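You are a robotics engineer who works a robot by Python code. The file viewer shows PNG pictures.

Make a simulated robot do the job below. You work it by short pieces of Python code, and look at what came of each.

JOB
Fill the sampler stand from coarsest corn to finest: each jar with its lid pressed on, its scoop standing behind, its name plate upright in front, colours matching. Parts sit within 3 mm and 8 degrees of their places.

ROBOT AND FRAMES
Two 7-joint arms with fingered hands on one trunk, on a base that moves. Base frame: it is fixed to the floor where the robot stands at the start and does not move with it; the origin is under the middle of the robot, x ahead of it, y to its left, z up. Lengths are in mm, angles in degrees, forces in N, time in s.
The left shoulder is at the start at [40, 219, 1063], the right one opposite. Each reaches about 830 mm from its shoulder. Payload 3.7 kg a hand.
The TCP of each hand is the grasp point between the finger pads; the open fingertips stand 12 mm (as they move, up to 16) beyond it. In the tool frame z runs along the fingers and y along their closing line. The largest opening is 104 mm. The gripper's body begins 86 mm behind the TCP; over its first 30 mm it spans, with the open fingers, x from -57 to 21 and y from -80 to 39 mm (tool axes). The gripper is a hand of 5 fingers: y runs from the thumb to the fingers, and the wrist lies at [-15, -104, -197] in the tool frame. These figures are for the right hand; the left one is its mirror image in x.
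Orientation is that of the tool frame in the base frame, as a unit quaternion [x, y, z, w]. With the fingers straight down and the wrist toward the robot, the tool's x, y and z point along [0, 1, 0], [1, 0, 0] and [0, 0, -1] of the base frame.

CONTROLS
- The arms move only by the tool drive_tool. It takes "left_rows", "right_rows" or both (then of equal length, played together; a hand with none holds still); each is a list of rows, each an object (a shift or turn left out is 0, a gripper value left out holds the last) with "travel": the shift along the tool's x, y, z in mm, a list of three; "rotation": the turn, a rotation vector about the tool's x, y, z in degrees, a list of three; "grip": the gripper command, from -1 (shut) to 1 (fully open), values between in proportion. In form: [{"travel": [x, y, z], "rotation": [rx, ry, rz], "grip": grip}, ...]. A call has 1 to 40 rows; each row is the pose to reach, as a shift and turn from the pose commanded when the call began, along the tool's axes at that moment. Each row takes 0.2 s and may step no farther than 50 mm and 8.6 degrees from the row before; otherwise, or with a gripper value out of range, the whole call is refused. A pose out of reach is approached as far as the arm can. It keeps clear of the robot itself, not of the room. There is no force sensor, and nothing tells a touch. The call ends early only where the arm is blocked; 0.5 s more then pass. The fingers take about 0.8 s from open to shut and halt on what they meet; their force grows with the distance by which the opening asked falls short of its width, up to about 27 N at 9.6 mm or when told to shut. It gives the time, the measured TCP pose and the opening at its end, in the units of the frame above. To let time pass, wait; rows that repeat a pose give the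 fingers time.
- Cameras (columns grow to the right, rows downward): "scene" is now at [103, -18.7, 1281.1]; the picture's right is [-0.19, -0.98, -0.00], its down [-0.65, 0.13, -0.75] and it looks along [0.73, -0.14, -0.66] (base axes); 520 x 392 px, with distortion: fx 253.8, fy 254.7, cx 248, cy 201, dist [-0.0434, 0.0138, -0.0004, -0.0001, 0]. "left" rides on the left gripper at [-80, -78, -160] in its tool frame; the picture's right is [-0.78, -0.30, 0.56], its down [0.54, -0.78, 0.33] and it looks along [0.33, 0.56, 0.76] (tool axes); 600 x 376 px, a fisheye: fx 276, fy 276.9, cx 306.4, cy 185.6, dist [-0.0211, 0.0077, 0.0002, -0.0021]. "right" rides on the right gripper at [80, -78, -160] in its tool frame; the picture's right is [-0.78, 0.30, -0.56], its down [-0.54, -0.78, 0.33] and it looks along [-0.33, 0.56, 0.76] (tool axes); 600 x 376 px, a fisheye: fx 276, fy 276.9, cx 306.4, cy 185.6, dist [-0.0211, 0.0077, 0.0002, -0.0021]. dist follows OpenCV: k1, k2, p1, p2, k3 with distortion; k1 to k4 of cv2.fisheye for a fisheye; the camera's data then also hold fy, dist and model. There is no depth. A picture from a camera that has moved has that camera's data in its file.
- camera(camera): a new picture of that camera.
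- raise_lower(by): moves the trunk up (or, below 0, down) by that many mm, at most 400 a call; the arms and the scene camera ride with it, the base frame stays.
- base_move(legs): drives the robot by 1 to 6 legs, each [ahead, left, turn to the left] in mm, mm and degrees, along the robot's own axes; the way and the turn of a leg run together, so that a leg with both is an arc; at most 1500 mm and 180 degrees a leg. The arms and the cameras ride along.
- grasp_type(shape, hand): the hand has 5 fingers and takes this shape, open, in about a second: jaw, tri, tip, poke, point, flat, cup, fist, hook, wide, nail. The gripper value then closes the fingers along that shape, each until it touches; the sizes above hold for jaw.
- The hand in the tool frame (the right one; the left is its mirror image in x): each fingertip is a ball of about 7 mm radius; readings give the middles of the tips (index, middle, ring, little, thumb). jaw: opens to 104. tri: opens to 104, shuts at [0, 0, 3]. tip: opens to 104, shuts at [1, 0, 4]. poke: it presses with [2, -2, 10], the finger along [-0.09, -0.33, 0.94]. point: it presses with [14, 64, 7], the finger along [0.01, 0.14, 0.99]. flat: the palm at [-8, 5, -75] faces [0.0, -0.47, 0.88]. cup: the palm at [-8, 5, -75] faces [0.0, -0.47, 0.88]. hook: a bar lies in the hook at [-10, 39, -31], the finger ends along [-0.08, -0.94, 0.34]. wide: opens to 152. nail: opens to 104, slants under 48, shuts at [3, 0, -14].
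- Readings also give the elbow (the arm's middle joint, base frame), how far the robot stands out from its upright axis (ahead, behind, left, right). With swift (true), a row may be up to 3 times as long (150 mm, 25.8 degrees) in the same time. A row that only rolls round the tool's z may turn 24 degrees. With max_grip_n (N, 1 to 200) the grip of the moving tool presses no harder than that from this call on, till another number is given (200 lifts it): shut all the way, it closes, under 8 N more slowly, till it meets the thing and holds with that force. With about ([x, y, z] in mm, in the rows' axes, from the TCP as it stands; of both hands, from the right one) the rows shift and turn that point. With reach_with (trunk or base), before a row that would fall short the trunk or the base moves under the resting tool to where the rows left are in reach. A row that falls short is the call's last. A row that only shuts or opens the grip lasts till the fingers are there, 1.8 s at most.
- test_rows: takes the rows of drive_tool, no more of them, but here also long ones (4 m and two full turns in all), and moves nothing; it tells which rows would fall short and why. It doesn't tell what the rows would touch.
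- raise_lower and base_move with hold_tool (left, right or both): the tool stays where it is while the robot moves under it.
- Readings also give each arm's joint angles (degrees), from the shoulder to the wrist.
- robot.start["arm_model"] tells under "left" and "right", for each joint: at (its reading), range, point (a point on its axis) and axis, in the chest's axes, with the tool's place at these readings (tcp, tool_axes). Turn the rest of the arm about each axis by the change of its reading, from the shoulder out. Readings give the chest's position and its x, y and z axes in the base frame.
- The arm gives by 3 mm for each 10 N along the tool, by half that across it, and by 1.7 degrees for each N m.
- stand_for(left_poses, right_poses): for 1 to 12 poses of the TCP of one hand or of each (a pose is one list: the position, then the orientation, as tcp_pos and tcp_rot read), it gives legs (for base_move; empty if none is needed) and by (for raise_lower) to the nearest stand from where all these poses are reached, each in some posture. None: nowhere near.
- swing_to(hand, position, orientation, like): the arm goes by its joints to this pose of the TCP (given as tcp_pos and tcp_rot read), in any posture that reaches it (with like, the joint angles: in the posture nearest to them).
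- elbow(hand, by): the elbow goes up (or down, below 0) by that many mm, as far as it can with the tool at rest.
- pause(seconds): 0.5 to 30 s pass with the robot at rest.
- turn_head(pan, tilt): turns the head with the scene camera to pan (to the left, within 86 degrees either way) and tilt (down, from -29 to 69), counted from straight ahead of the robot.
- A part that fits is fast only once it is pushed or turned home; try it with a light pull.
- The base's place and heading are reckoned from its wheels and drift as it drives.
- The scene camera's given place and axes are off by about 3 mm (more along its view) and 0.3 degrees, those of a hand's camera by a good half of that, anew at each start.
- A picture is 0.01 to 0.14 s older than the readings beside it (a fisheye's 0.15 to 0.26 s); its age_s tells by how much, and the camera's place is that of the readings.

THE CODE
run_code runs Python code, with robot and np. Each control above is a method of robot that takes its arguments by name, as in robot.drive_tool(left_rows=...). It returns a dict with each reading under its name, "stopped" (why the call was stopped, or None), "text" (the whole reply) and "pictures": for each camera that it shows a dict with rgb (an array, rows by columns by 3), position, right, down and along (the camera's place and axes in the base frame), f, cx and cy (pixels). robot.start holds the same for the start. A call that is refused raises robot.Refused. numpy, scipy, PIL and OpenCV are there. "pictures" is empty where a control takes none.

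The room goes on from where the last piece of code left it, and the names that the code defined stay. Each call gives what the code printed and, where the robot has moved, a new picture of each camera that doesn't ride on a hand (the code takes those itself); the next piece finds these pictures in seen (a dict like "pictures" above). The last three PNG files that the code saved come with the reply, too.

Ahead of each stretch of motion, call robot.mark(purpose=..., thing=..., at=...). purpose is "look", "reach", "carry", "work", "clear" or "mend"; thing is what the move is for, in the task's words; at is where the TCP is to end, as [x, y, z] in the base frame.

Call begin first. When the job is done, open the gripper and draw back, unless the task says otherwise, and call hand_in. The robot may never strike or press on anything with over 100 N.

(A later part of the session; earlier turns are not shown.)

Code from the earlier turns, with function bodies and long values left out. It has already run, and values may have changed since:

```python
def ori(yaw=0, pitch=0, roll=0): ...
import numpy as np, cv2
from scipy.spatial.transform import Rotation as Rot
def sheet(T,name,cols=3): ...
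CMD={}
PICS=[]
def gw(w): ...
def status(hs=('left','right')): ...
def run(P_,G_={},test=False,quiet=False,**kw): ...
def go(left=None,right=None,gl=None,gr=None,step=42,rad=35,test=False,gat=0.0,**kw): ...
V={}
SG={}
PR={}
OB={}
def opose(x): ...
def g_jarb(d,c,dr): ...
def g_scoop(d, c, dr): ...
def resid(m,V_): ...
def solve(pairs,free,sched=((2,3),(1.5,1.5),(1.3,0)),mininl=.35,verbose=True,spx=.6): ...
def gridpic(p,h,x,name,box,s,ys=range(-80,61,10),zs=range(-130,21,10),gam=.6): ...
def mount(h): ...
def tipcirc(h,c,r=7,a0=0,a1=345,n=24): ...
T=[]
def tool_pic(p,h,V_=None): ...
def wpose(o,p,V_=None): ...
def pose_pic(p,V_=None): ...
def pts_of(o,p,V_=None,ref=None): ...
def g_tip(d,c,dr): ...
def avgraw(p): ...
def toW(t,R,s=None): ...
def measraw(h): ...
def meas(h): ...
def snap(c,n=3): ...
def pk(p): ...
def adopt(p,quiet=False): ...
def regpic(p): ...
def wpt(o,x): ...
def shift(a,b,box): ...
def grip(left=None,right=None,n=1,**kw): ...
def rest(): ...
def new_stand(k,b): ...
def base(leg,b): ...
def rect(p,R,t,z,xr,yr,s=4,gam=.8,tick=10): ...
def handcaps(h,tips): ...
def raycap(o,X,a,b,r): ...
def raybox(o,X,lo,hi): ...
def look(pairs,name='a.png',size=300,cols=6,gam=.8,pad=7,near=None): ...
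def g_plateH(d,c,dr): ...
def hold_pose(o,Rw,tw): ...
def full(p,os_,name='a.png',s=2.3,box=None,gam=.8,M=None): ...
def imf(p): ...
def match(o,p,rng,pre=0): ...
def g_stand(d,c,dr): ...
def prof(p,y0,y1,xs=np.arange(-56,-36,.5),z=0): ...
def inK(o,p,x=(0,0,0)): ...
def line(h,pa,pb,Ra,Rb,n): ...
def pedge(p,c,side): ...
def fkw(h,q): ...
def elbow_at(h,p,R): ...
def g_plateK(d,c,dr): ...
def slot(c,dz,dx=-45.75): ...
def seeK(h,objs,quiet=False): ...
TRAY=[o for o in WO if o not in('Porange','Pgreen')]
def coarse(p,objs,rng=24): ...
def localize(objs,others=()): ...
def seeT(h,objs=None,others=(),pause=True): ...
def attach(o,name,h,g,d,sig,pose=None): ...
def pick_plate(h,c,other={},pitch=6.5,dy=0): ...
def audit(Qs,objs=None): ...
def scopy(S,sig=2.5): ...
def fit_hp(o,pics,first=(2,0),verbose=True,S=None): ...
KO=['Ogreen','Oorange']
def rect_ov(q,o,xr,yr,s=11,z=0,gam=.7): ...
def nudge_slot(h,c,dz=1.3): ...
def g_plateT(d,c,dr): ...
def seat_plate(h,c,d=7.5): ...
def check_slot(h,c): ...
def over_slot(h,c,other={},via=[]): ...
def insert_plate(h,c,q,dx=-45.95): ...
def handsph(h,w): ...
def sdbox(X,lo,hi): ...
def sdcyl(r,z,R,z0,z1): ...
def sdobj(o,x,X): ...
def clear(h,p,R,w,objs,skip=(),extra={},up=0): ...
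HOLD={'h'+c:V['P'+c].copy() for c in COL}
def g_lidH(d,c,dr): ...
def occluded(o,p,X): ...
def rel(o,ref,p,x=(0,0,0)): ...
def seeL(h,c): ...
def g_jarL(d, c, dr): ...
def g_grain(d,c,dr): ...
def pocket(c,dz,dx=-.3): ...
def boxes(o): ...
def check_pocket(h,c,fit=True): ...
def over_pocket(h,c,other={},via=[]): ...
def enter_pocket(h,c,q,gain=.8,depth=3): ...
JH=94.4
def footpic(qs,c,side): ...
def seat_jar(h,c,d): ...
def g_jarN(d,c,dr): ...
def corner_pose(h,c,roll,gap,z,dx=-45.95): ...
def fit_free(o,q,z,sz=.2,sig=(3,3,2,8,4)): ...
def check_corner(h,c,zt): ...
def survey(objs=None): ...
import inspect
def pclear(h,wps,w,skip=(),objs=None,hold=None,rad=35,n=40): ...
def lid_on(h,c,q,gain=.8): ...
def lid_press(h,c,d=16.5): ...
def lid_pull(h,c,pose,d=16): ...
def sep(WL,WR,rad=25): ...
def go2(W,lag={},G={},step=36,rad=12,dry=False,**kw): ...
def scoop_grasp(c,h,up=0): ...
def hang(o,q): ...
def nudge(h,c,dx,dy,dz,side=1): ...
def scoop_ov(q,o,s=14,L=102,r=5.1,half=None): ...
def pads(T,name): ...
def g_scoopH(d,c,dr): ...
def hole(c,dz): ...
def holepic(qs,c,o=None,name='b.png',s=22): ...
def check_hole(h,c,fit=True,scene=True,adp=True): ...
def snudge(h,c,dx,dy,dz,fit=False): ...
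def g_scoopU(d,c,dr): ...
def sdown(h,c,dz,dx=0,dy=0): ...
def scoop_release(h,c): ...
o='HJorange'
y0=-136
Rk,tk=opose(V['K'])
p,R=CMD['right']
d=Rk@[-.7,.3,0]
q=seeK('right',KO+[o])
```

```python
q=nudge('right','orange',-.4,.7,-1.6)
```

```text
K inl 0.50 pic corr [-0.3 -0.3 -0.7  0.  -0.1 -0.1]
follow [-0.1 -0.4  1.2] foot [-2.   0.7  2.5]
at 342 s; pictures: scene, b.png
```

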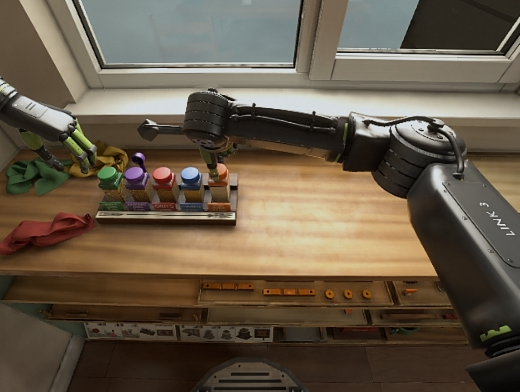

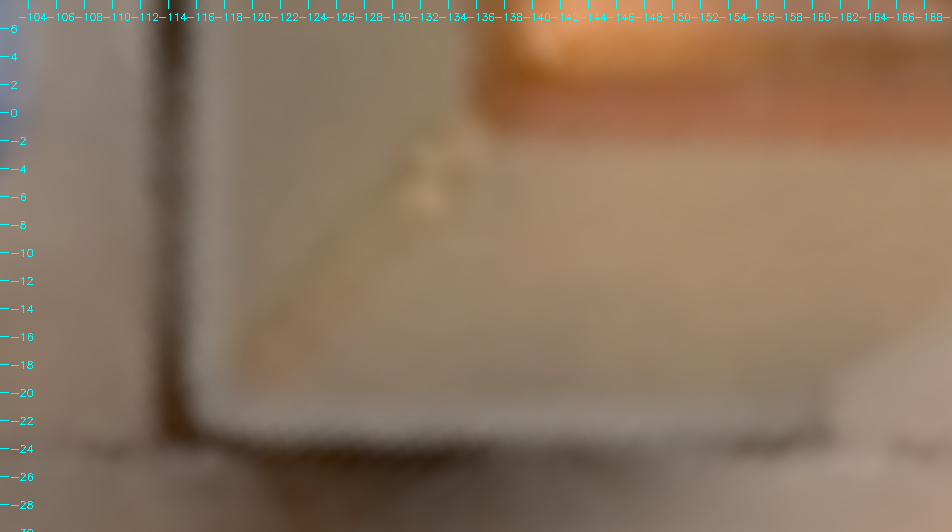

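```python
qs=snap('scene'); qs['objs']=KO+[o]; qs['sib']={'right':q,'left':snap('left')}; solve([('K',qs)],[pk(qs)],verbose=0,mininl=0)
v0=V[o].copy(); PR[o]=V[o].copy(); SG[o][:]=[1,1,2,2,2,2]
solve([(o,q),(o,qs)],[o],sched=((2,0),(1.3,0)),mininl=0,verbose=0); print(v0.round(1),V[o].round(1),*inK(o,q,(0,0,-JH)),[round(m['inl'],2) for m in solve.M])
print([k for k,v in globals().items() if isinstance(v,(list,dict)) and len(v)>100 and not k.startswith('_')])
full(q,[o,'K'],'a.png',box=(170,150,340,310),s=6); full(qs,[o,'Nblue'],'b.png',box=(175,150,245,230),s=11)
status()
```

```text
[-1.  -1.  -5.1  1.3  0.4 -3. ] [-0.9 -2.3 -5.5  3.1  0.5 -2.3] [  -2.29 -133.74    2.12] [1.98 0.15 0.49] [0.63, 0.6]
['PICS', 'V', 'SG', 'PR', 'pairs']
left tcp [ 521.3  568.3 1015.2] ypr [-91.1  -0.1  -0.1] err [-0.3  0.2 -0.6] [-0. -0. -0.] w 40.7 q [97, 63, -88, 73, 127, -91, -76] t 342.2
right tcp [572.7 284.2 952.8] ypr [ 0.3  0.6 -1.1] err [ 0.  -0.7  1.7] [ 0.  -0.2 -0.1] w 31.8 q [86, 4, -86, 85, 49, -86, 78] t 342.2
at 342 s; pictures: a.png, b.png
```

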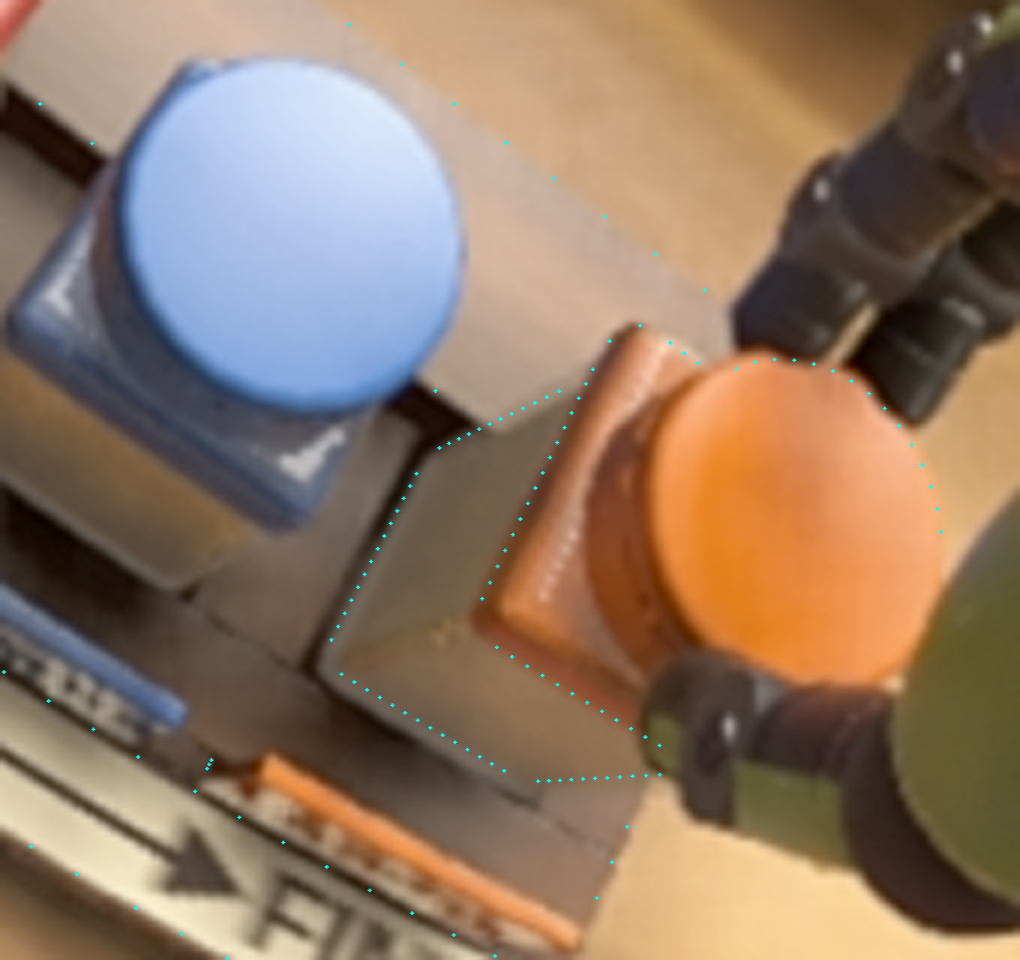

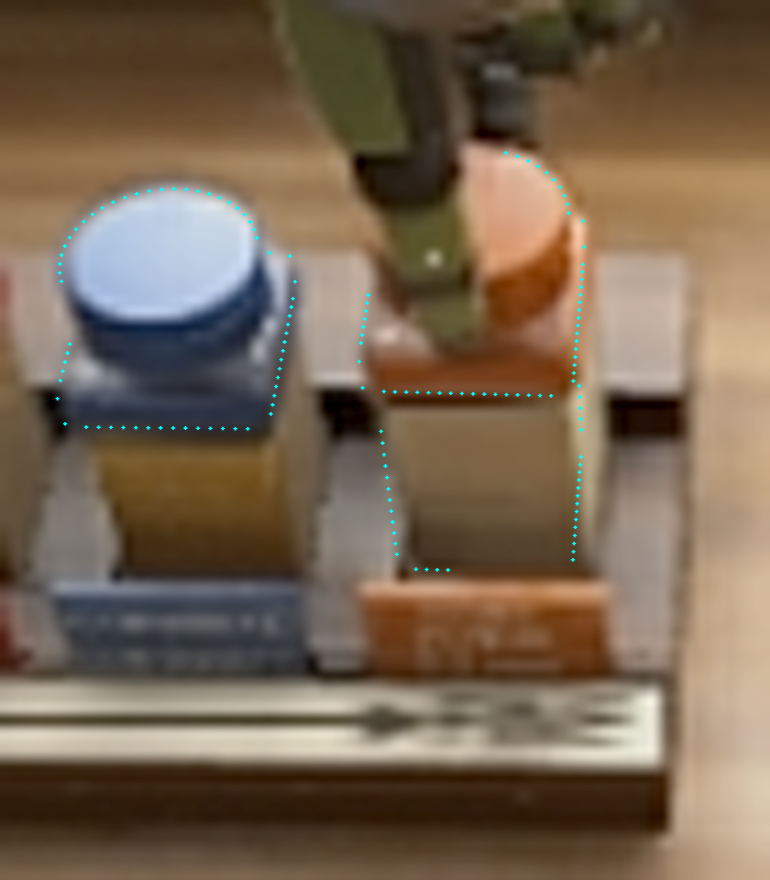

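```python
V[o]=v0.copy(); PR[o]=v0.copy(); SG[o][:]=[.4,.4,.4,1,1,1]
P5=[p_ for p_ in (PICS.values() if isinstance(PICS,dict) else PICS) if p_['cam']=='right'][-5:]
g=lambda p_:cv2.cvtColor(np.asarray(p_['rgb'],np.float32),cv2.COLOR_RGB2GRAY)
def reg(a,b,box):
    x0,y0_,x1,y1=box; W=np.eye(2,3,dtype=np.float32); W[:,2]=[x0,y0_]
    cc,W=cv2.findTransformECC(g(a)[y0_:y1,x0:x1].copy(),g(b),W,cv2.MOTION_TRANSLATION,(3,100,1e-5),None,1); return (W[:,2]-[x0,y0_]).round(2),round(cc,2)
for p_ in P5: print(pk(p_),tool_pic(p_,'right')[0].round(1),'collar',reg(P5[0],p_,(246,232,268,260)),'thumb',reg(P5[0],p_,(280,262,310,282)),'plate',reg(P5[0],p_,(195,262,235,295)))
Rk,tk=opose(V['K'])
import matplotlib
T=[]
for p_ in P5:
    im=rect(p_,Rk,tk,0,(-30,30),(-124,-106),12,gam=.6,tick=2); T.append(im)
pads(T,'a.png')
pads([rect(p_,Rk,tk,0,(-30,-14),(-166,-110),12,gam=.6,tick=2).transpose(1,0,2) for p_ in P5],'b.png')
```

```text
p200 [572.8 283.1 955.3] collar (array([0., 0.]), 1.0) thumb (array([0., 0.]), 1.0) plate (array([0., 0.]), 1.0)
p201 [574.  283.4 952.3] collar (array([-0.03,  0.12]), 1.0) thumb (array([-0.04,  0.02]), 1.0) plate (array([0.71, 1.34]), 0.95)
p202 [574.  284.4 951.1] collar (array([0.21, 0.14]), 0.98) thumb (array([-0.16, -0.07]), 0.99) plate (array([2.17, 2.08]), 0.95)
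p203 [573.4 283.  954.1] collar (array([-0.04, -0.11]), 0.99) thumb (array([-0.22, -0.11]), 0.99) plate (array([-0.02,  0.44]), 0.96)
p204 [572.5 284.5 952.3] collar (array([0.39, 0.54]), 0.98) thumb (array([-0.03,  0.06]), 0.99) plate (array([2.33, 0.7 ]), 0.95)
Traceback (most recent call last):
  File "code178", line 10, in <module>
    import matplotlib
ModuleNotFoundError: No module named 'matplotlib'
at 342 s; pictures: none, as the robot has not moved
```

```python
p,R=CMD['right']; d=Rk@[.3,.3,0]
run({'right':[(p+[0,0,2],R),(p+d+[0,0,3],R)]},quiet=True)
q=seeK('right',KO+[o]); print(tool_pic(q,'right')[0].round(1),'follow',(tool_pic(q,'right')[0]-CMD['right'][0]).round(1),'foot',(inK(o,q,(0,0,-JH))[0]-[-.2,y0,0]).round(1),reg(P5[0],q,(246,232,268,260))); footpic([q],'orange',1)
```

```text
K inl 0.56 pic corr [-0.1 -0.1 -1.   0.  -0.  -0.1]
[573.1 284.3 954.6] follow [ 0.1 -0.9  0.5] foot [-1.4  0.5  4.7] (array([0.4 , 0.34]), 0.98)
at 343 s; pictures: scene, b.png
```

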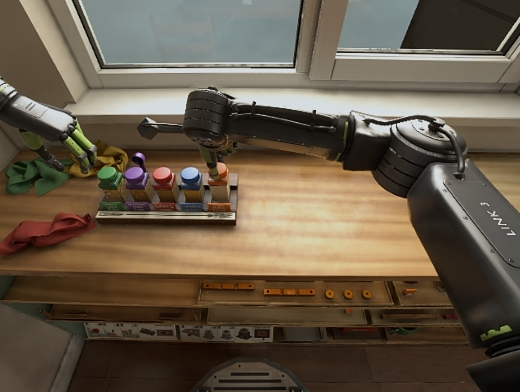

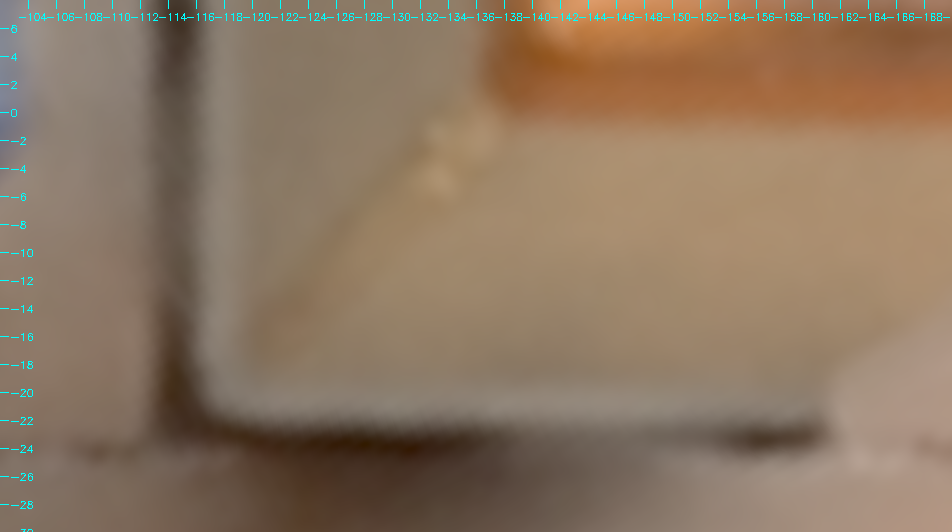

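```python
p,R=CMD['right']; d=Rk@[0,1.2,0]; robot.mark(purpose='carry',thing='orange jar',at=(p+d+[0,0,-16]).tolist())
run({'right':[(p+d,R),(p+d+[0,0,-1],R),(p+d+[0,0,-3.5],R),(p+d+[0,0,-6.5],R)]},quiet=True)
q=seeK('right',KO+[o]); print(tool_pic(q,'right')[0].round(1),'follow',(tool_pic(q,'right')[0]-CMD['right'][0]).round(1),'foot',(inK(o,q,(0,0,-JH))[0]-[-.2,y0,0]).round(1),reg(P5[0],q,(246,232,268,260))); footpic([q],'orange',1)
```

```text
K inl 0.53 pic corr [ 0.1 -0.1 -1.6  0.  -0.1 -0.1]
[573.  285.6 948.5] follow [ 0.  -0.8  0.9] foot [-1.5  1.8 -1.4] (array([0.41, 0.44]), 0.98)
at 345 s; pictures: scene, b.png
```

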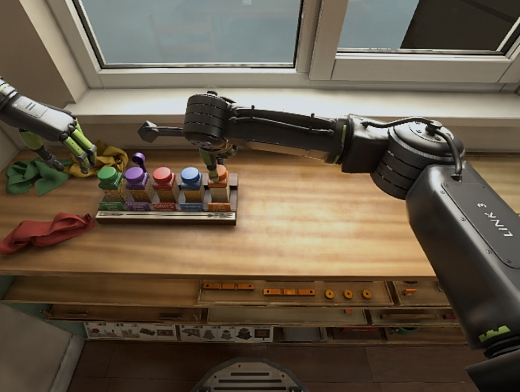

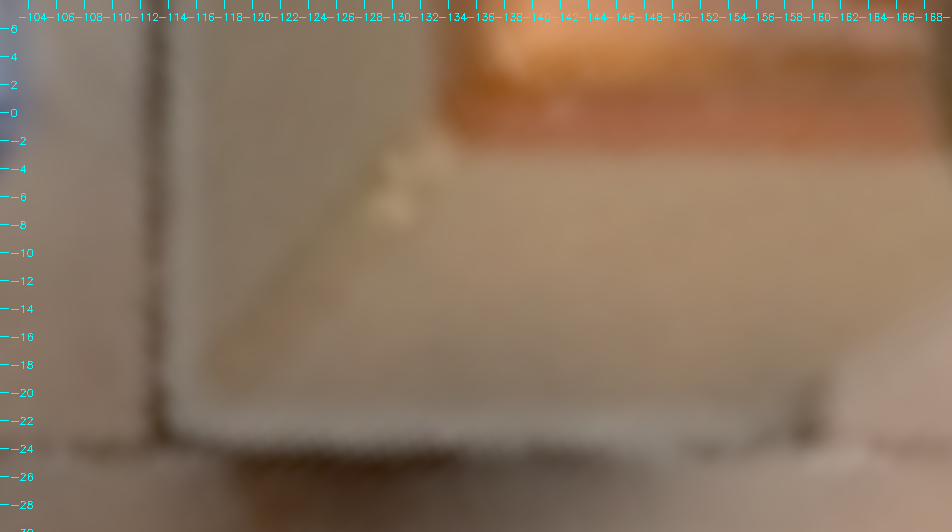

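```python
seat_jar('right','orange',10.3)
def sclear(h,w,roll,nb,pitch):
    # clearance of the hand to a neighbour's bowl (as a ball r=14.5 and a disc), pitch mm to side nb
    R=Rot.from_euler('x',roll,degrees=True).as_matrix()@ori(-90 if h=='left' else 90); p=np.array([-.9,0,0])-2.5*R[:,2]
    S=handsph(h,w); S=np.asarray(S) if not isinstance(S,tuple) else np.c_[S[0],S[1]]
    X=S[:,:3]@R.T+p-[0,nb*pitch,0]; dr=np.hypot(X[:,1],X[:,2])-13.9; dx=np.abs(X[:,0])-9
    return round(float((np.hypot(np.maximum(dr,0),np.maximum(dx,0))-S[:,3]).min()),1)
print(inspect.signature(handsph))
for w in (36,40):
  for roll in (0,-5,-10,5,10):
    print(w,roll,'left: thumb side',sclear('left',w,roll,1,68),'finger side',sclear('left',w,roll,-1,68),'tray finger',sclear('left',w,roll,-1,63.4),'tray thumb',sclear('left',w,roll,1,63.4))
```

```text
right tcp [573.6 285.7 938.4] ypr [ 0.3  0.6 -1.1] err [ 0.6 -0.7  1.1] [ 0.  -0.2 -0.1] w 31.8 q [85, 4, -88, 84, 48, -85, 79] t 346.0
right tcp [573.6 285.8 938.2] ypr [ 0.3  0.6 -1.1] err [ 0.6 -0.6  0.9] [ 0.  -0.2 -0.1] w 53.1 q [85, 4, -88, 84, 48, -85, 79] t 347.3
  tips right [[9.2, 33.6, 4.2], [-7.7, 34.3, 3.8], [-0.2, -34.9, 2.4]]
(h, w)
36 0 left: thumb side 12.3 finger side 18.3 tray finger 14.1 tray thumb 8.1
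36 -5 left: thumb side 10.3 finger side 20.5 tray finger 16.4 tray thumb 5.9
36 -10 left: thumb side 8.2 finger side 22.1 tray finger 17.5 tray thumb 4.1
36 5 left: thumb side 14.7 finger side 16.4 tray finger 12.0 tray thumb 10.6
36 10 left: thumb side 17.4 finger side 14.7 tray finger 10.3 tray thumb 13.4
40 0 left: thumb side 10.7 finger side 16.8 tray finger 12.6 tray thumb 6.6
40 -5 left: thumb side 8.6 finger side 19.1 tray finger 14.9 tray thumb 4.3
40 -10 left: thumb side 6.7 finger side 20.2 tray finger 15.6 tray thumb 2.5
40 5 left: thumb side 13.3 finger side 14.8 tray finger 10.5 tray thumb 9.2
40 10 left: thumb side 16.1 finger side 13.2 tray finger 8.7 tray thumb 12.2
at 347 s; pictures: scene
```

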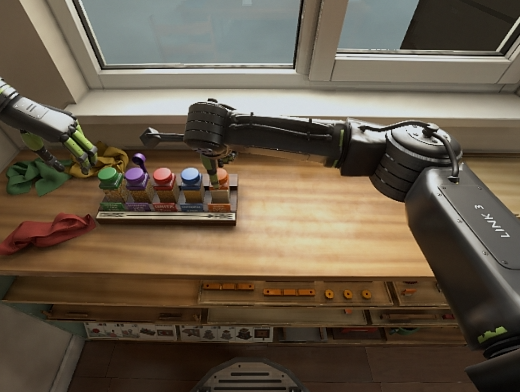

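```python
PL=list(PICS.values()) if isinstance(PICS,dict) else PICS
byk={pk(p_):p_ for p_ in PL}
a=byk['p146']; print(a['cam'])
im=rect(a,np.eye(3),np.zeros(3),0,(-500,900),(-1900,-300),.55,gam=.7,tick=200)
b=byk['p182'] if byk['p182']['cam']=='left' else byk['p183']; print(b['cam'])
im2=rect(b,np.eye(3),np.zeros(3),0,(-500,900),(-1900,-300),.55,gam=.7,tick=200)
pads([im,im2],'a.png'); full(a,[],'b.png',s=2.3);
```

```text
left
left
at 347 s; pictures: a.png, b.png
```

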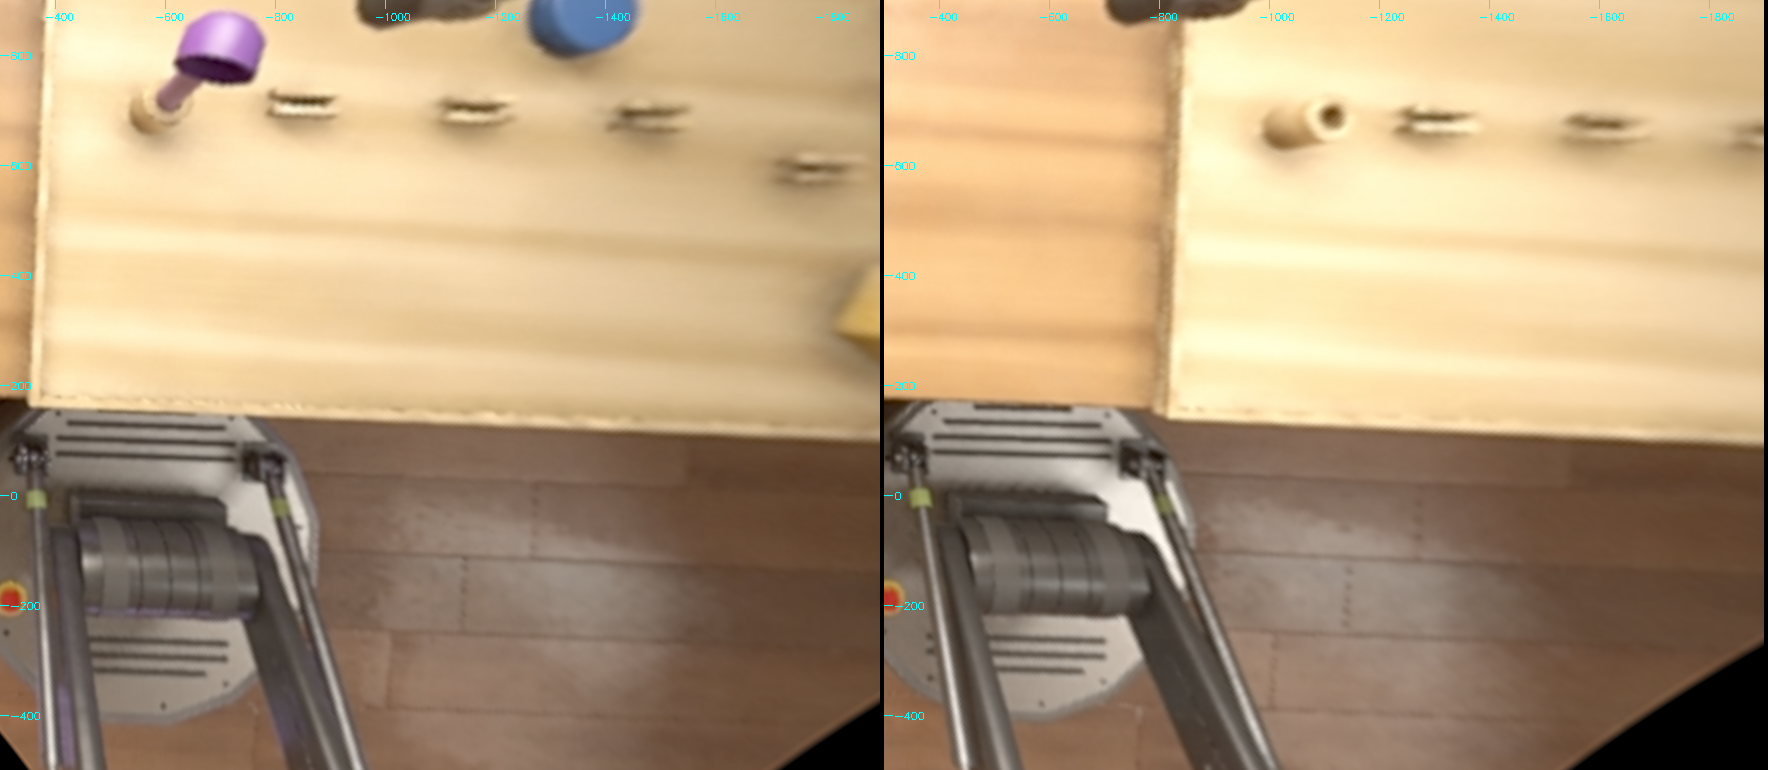

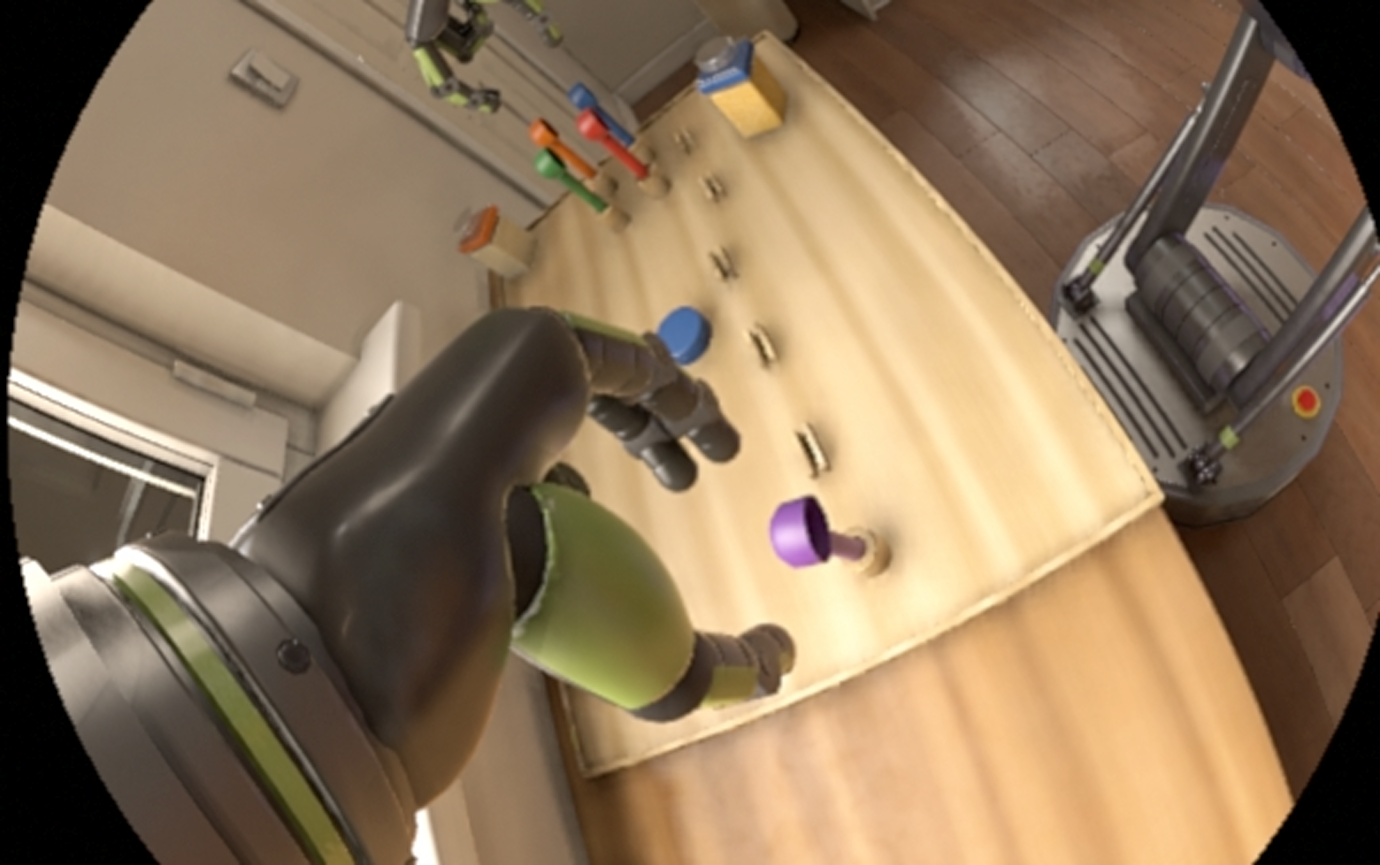

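```python
p,R=CMD['right']
WR=[(p+[0,-3,45],R),(np.array([510,-55,1005.]),ori(88))]
WL=[(np.array([545,265,1012.]),ori(-92))]
print(go2({'left':WL,'right':WR},{'left':3},dry=True,step=40,rad=25),elbow_at('right',*WR[-1]),elbow_at('left',*WL[-1]))
go2({'left':WL,'right':WR},{'left':3},G={'right':(gw(38),3),'left':(gw(38),3)},step=40,rad=25)
rest(); Q=survey(); full(Q[0],[],'a.png',box=(85,135,255,235),s=6); full(Q[1],KO,'b.png',s=2);
```

```text
(14, (290, 288), 267, 'every row is in reach\n') (array([ 83.,  58., -71.,  84., 118., -85., -62.]), np.float64(0.0), array([ 252., -258., 1140.])) (array([ 85.,  30., -71.,  82., 107., -77., -40.]), np.float64(0.0), array([ 372.,  578., 1134.]))
left tcp [ 544.4  265.3 1011.8] ypr [-92.1  -0.3  -0.2] err [-0.6  0.3 -0.2] [ 0.3  0.2 -0.1] w 39.1 q [97, 32, -90, 82, 121, -67, -46] t 351.2
right tcp [ 509.9  -55.3 1004.9] ypr [87.9  0.3 -0.1] err [-0.1 -0.3 -0.1] [ 0.3 -0.1 -0.1] w 36.5 q [81, 57, -68, 85, 116, -86, -60] t 351.2
Ogreen [-43.4  -0.2  27.8] [ 0.   1.5 -0. ]
Oorange [-44.4  -0.3  28.6] [ 0.3 -3.2  0.7]
Opurple [-43.8  -0.3  28.3] [0.1 2.1 0.8]
Oblue [-44.4   0.1  27.7] [-0.1  0.2  0.8]
Ngreen [-0.2 -2.5 83.4] [ 0.1 -0.7 -1.3]
Ored [-44.3   0.2  28.8] [ 0.   0.2 -0.6]
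Npurple [-0.8 -1.9 83.3] [-0.5 -0.5  1.8]
Nred [-0.5 -1.7 82.5] [-1.4 -0.  -0.6]
Nblue [ 0.2 -0.5 83.2] [-1.7  1.  -0.7]
Upurple [50.4 -0.4 89.5] [ 1.1 -0.8 -9.1]
Norange [-0.8 -0.7 82.2] [2.  0.2 2. ]
at 352 s; pictures: scene, a.png, b.png
```

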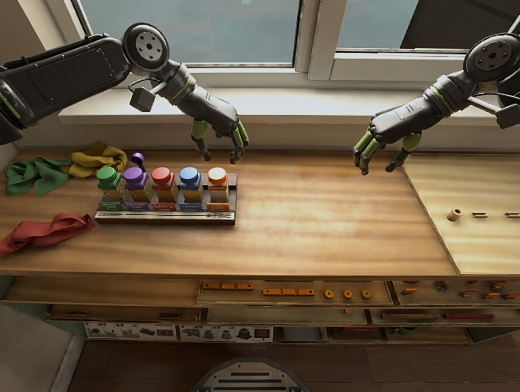

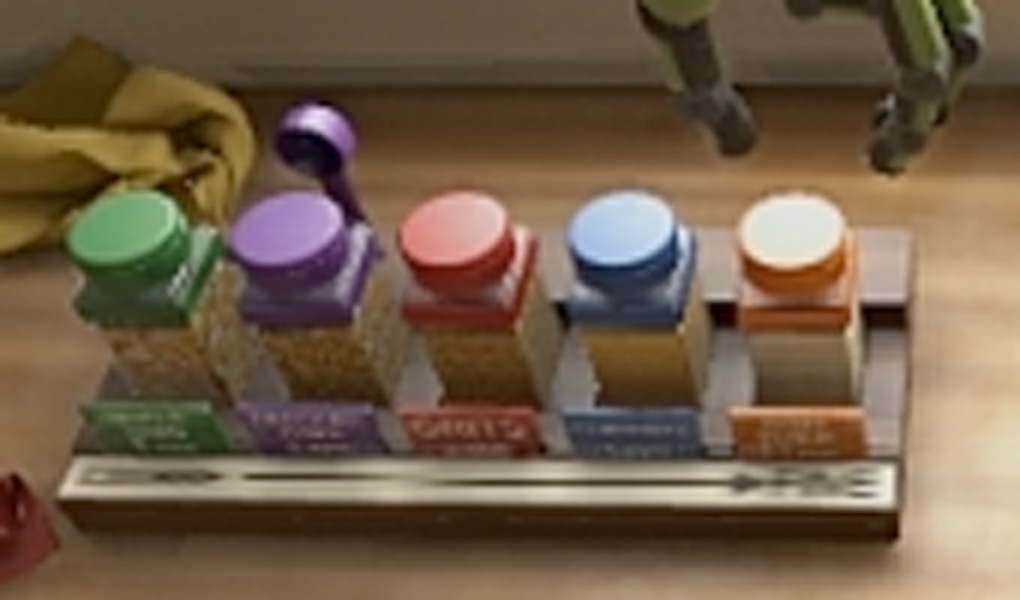

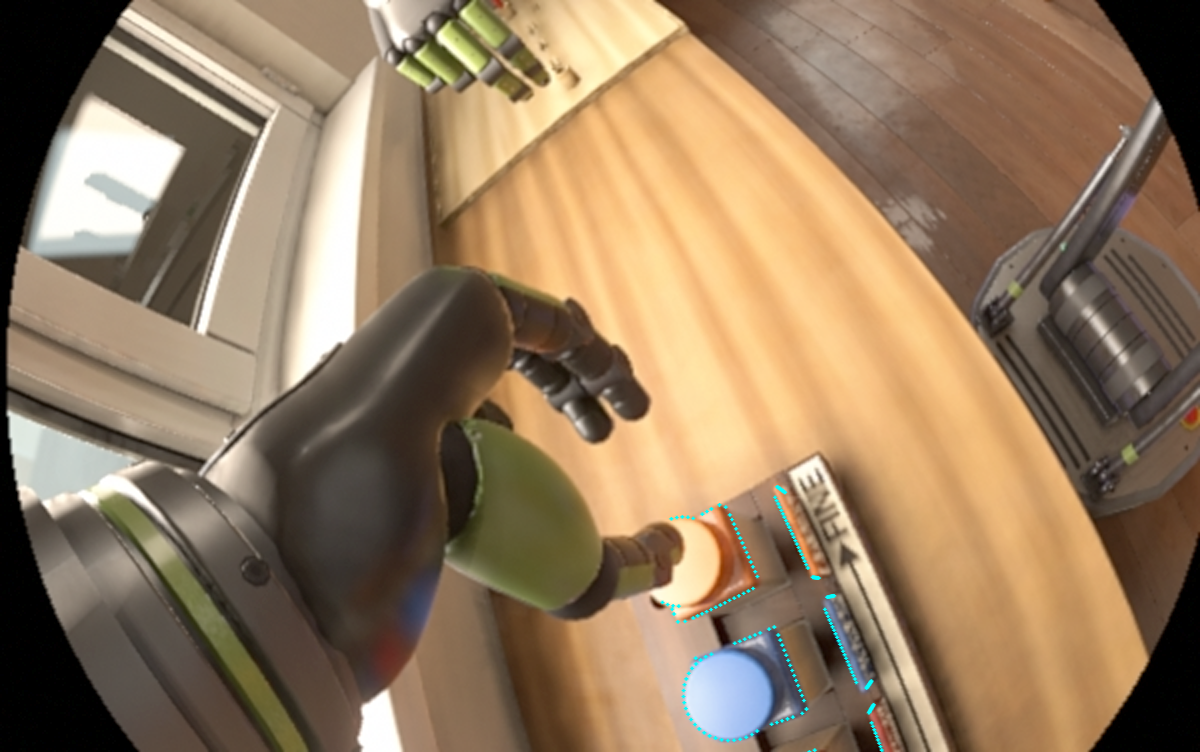

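```python
for o in KO:
    if o[0]=='N': V[o][3:5]=0
robot.mark(purpose='reach',thing='green scoop and blue scoop',at=[528,-615,1012])
base([4,-890,0],[540,-740,0])
Q=localize(TRAY); print(audit(Q)); print(CMD['right'][0],CMD['left'][0])
for o in TRAY: PR[o]=V[o].copy(); SG[o][:]=[1,1,.7,1.5,1.5,5]
solve([(o,q) for o in TRAY for q in Q],TRAY,sched=((2.5,0),(2,0),(1.3,0)),mininl=0.2,verbose=0)
for o in TRAY: print(o,V[o].round(1))
look([(o,q) for q in Q for o in TRAY],'a.png',size=330,cols=4)
```

```text
[24.1, -650.8, -1.2] 356.7
coarse [ 4.9 -8.   2.   0. ] s13 [-7.   2.3  0.1] pairs 10 inl 0.81 [[0.5, -0.1, 0.1, 0.0, 0.0, 0.1], [-0.5, -0.6, -1.3, 0.1, 0.0, -0.0], [0.8, -0.5, -0.5, 0.0, 0.1, -0.1]]
{'Sgreen': 1.0, 'Sred': 1.0, 'Sblue': 1.0, 'Sorange': 0.81}
[ 490.7  -923.51 1005.68] [ 522.57 -602.52 1012.12]
Sgreen [ 560.9 -708.5  931.    -0.2   -0.2   -4.2]
Sred [ 509.1 -706.7  931.3   -0.    -0.4   -0.9]
Sblue [ 506.4 -769.8  931.1   -0.2   -0.4    2.1]
Sorange [ 558.2 -771.6  931.5   -1.    -0.8   -0.2]
at 357 s; pictures: scene, a.png
```

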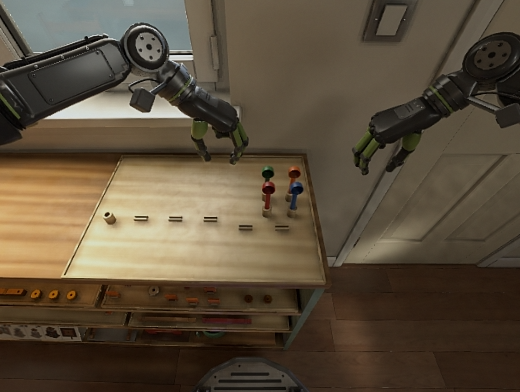

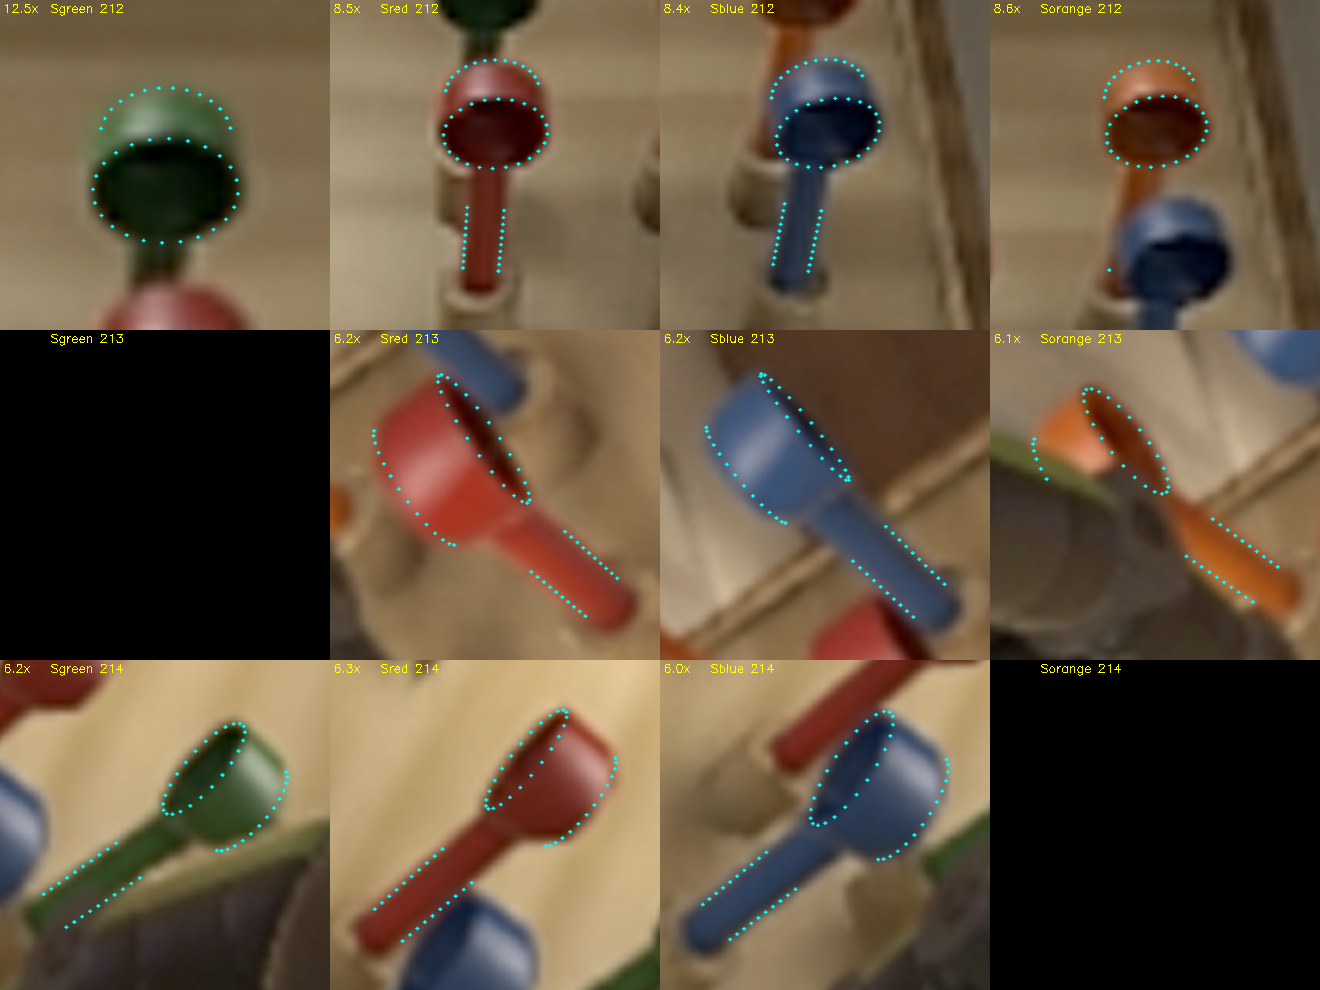

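```python
for o in TRAY: V[o][3:]=[0,0,-2.4]; PR[o]=V[o].copy()
def scoop_pre(h,c):
    return [scoop_grasp(c,h,52),scoop_grasp(c,h,27)]
WL=scoop_pre('left','green'); pS,RS=scoop_grasp('green','left')
HO={k:v for k,v in HOLD.items() if k[0]=='h'}
print(pclear('left',WL+[(pS,RS)],39,('Sgreen',),hold=HO,rad=20),elbow_at('left',pS,RS))
robot.mark(purpose='reach',thing='green scoop',at=pS.tolist())
go(left=WL,rad=20,step=34)
def see_scoop(h,c):
    q=seeT(h); adopt(q); o='S'+c; v=V[o].copy(); SG[o][:]=[1,1,.5,1,1,4]
    solve([(o,q)],[o],sched=((2,0),(1.3,0)),mininl=0,verbose=0); print(o,v.round(1),V[o].round(1),round(solve.M[0]['inl'],2))
    full(q,TRAY,'a.png',box=(220,110,440,340) if h=='left' else (172,110,392,340),s=4); return q
qL=see_scoop('left','green')
```

```text
(12.4, 'Sorange', np.float64(1.0)) (array([ 78.,  12., -72.,  64.,  98., -71., -45.]), np.float64(0.0), array([ 379., -394., 1092.]))
left tcp [ 561.6 -707.   960.4] ypr [-92.4  -0.    0.3] err [ 1.5  1.5 -0.1] [-0.  -0.3  0. ] w 39.1 q [90, 12, -90, 62, 117, -64, -48] t 358.8
  pairs 4 inl 0.66 pic corr [-1.1 -1.9  0.   0.2  0.1 -0. ]
left true tcp [ 560.3 -709.6  961.2] ypr [-92.5   0.1   0.1] vs cmd [ 0.3 -1.1  0.8] [-0.1 -0.1 -0.1]
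Sgreen [ 560.9 -708.5  931.     0.     0.    -2.4] [ 560.9 -708.5  930.9   -0.2   -0.3   -1.2] 0.7
at 359 s; pictures: scene, a.png
```

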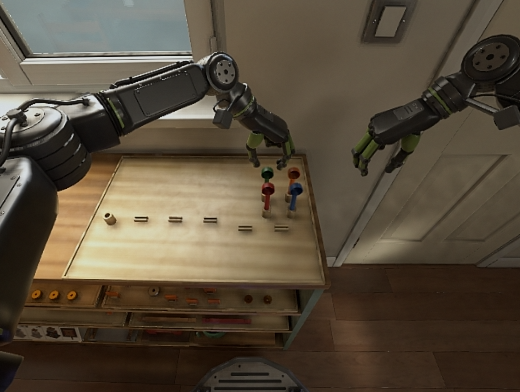

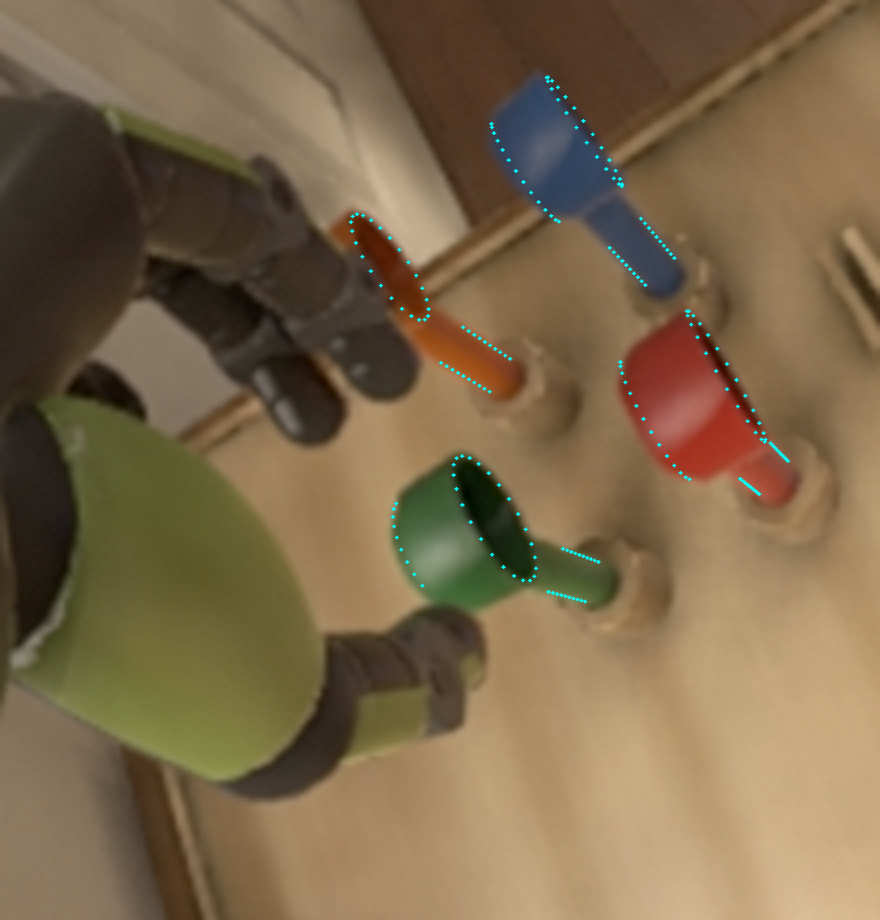

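```python
def scoop_take(h,c):
    V['S'+c][3:]=[0,0,-2.4]
    run({h:[scoop_grasp(c,h,u) for u in (15,4,0)]})
    grip(**{h:-1},max_grip_n=10)
    q=seeT(h,[o for o in TRAY if o!='S'+c],others=['S'+c]); adopt(q)
    o='HS'+c; attach('S'+c,o,h,g_scoopU,'d_scoopH',[1,1,1,2,2,3]); q['objs']=list(TRAY)+[o]
    solve([(o,q)],[o],sched=((2,0),(1.3,0)),mininl=0,verbose=0); print(V[o].round(1),solve.M[0]['inl'])
    full(q,[o],'a.png',box=(260,160,400,300) if h=='left' else (212,160,352,300),s=6); return q
qL=scoop_take('left','green')
```

```text
left tcp [ 560.8 -707.2  931.6] ypr [-92.5  -0.1   0.1] err [ 0.7  1.3 -1.8] [ 0.1 -0.1 -0.1] w 39.1 q [89, 12, -93, 61, 118, -61, -50] t 360.3
left tcp [ 560.8 -706.9  931.9] ypr [-92.5  -0.1   0.1] err [ 0.7  1.6 -1.5] [ 0.1 -0.1 -0.1] w 25.4 q [89, 12, -93, 62, 118, -61, -50] t 361.4
  tips left [[-7.8, 18.2, 4.1], [8.6, 16.8, 4.2], [0.2, -20.8, 3.8]]
  pairs 3 inl 0.64 pic corr [-0.1 -0.6  0.7  0.1  0.1 -0.1]
left true tcp [ 560.  -708.2  931.5] ypr [-92.4  -0.1  -0. ] vs cmd [-0.   0.3 -1.9] [ 0.1  0.  -0. ]
[-0.3  0.8 -1.1  0.9 -0.4 88.7] 0.7068965517241379
at 362 s; pictures: scene, a.png
```

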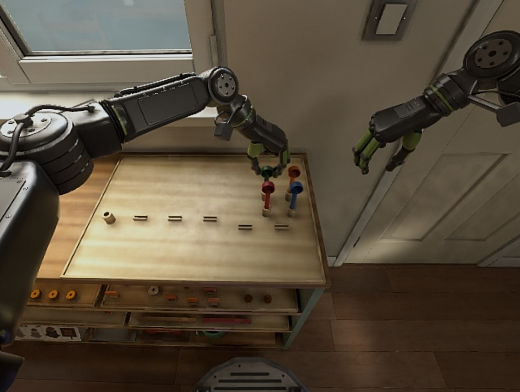

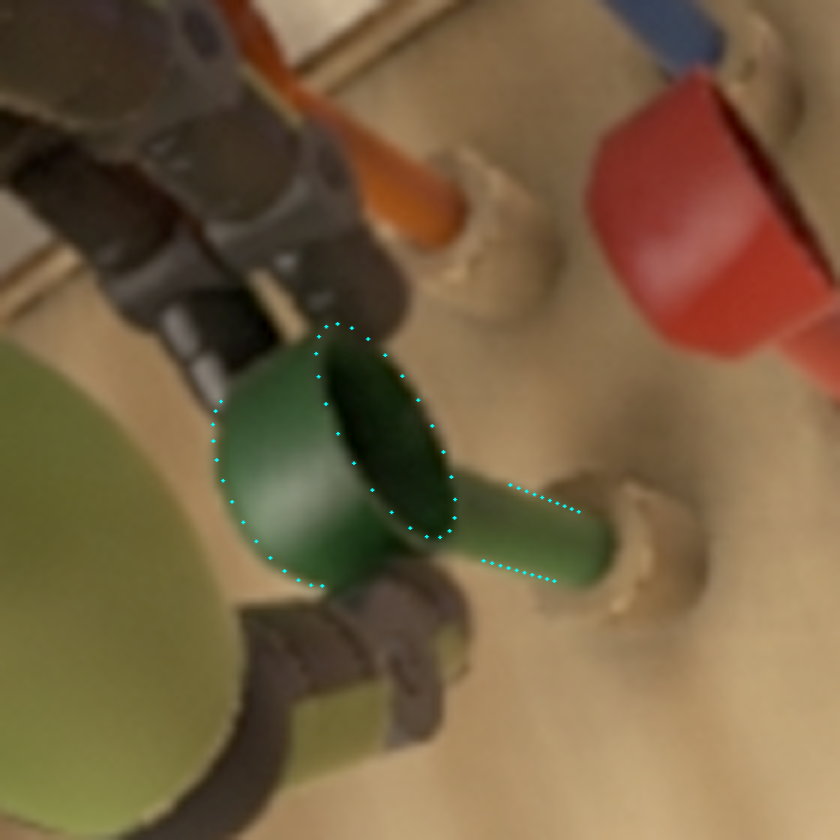

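```python
p,R=CMD['left']
WL=[(p+[0,0,45],R),(np.array([565,-440,1066.]),ori(-91))]
WR=scoop_pre('right','blue'); pS,RS=scoop_grasp('blue','right')
print(pclear('right',WR+[(pS,RS)],38,('Sblue',),hold=HO,rad=20),elbow_at('right',pS,RS))
print(go2({'left':WL,'right':WR},{'right':4},dry=True,step=32,rad=12))
robot.mark(purpose='reach',thing='blue scoop',at=pS.tolist())
go2({'left':WL,'right':WR},{'right':4},step=32,rad=12)
qR=see_scoop('right','blue'); qL=snap('left'); qL['objs']=['HSgreen']; OB['HSgreen']=(g_scoopH,'d_scoopH'); full(qL,['HSgreen'],'b.png',box=(260,160,400,300),s=5);
```

```text
(13.0, 'Sred', np.float64(1.0)) (array([ 74.,  40., -69.,  91., 102., -72., -43.]), np.float64(0.0), array([  301., -1069.,  1085.]))
(12, (384, 226), 226, 'every row is in reach\n')
left tcp [ 565.2 -438.6 1065.7] ypr [-90.9   0.2  -0.1] err [ 0.2  1.4 -0.3] [-0.2  0.1  0.1] w 20.9 q [100, 42, -86, 63, 126, -88, -64] t 365.6
right tcp [ 505.5 -768.6  960.7] ypr [87.5 -0.1 -0. ] err [0.  1.2 0.1] [-0.1  0.  -0.1] w 36.5 q [79, 40, -72, 89, 106, -73, -43] t 365.6
  pairs 2 inl 0.75 pic corr [-0.1 -0.3  1.3 -0.   0.1  0.1]
right true tcp [ 505.8 -769.1  959.1] ypr [87.3 -0.2  0. ] vs cmd [ 0.3  0.7 -1.6] [-0.2  0.  -0.3]
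Sblue [ 506.4 -769.8  931.1    0.     0.    -2.4] [ 506.4 -769.8  931.2   -0.2    0.1    0.6] 0.91
at 366 s; pictures: scene, a.png, b.png
```

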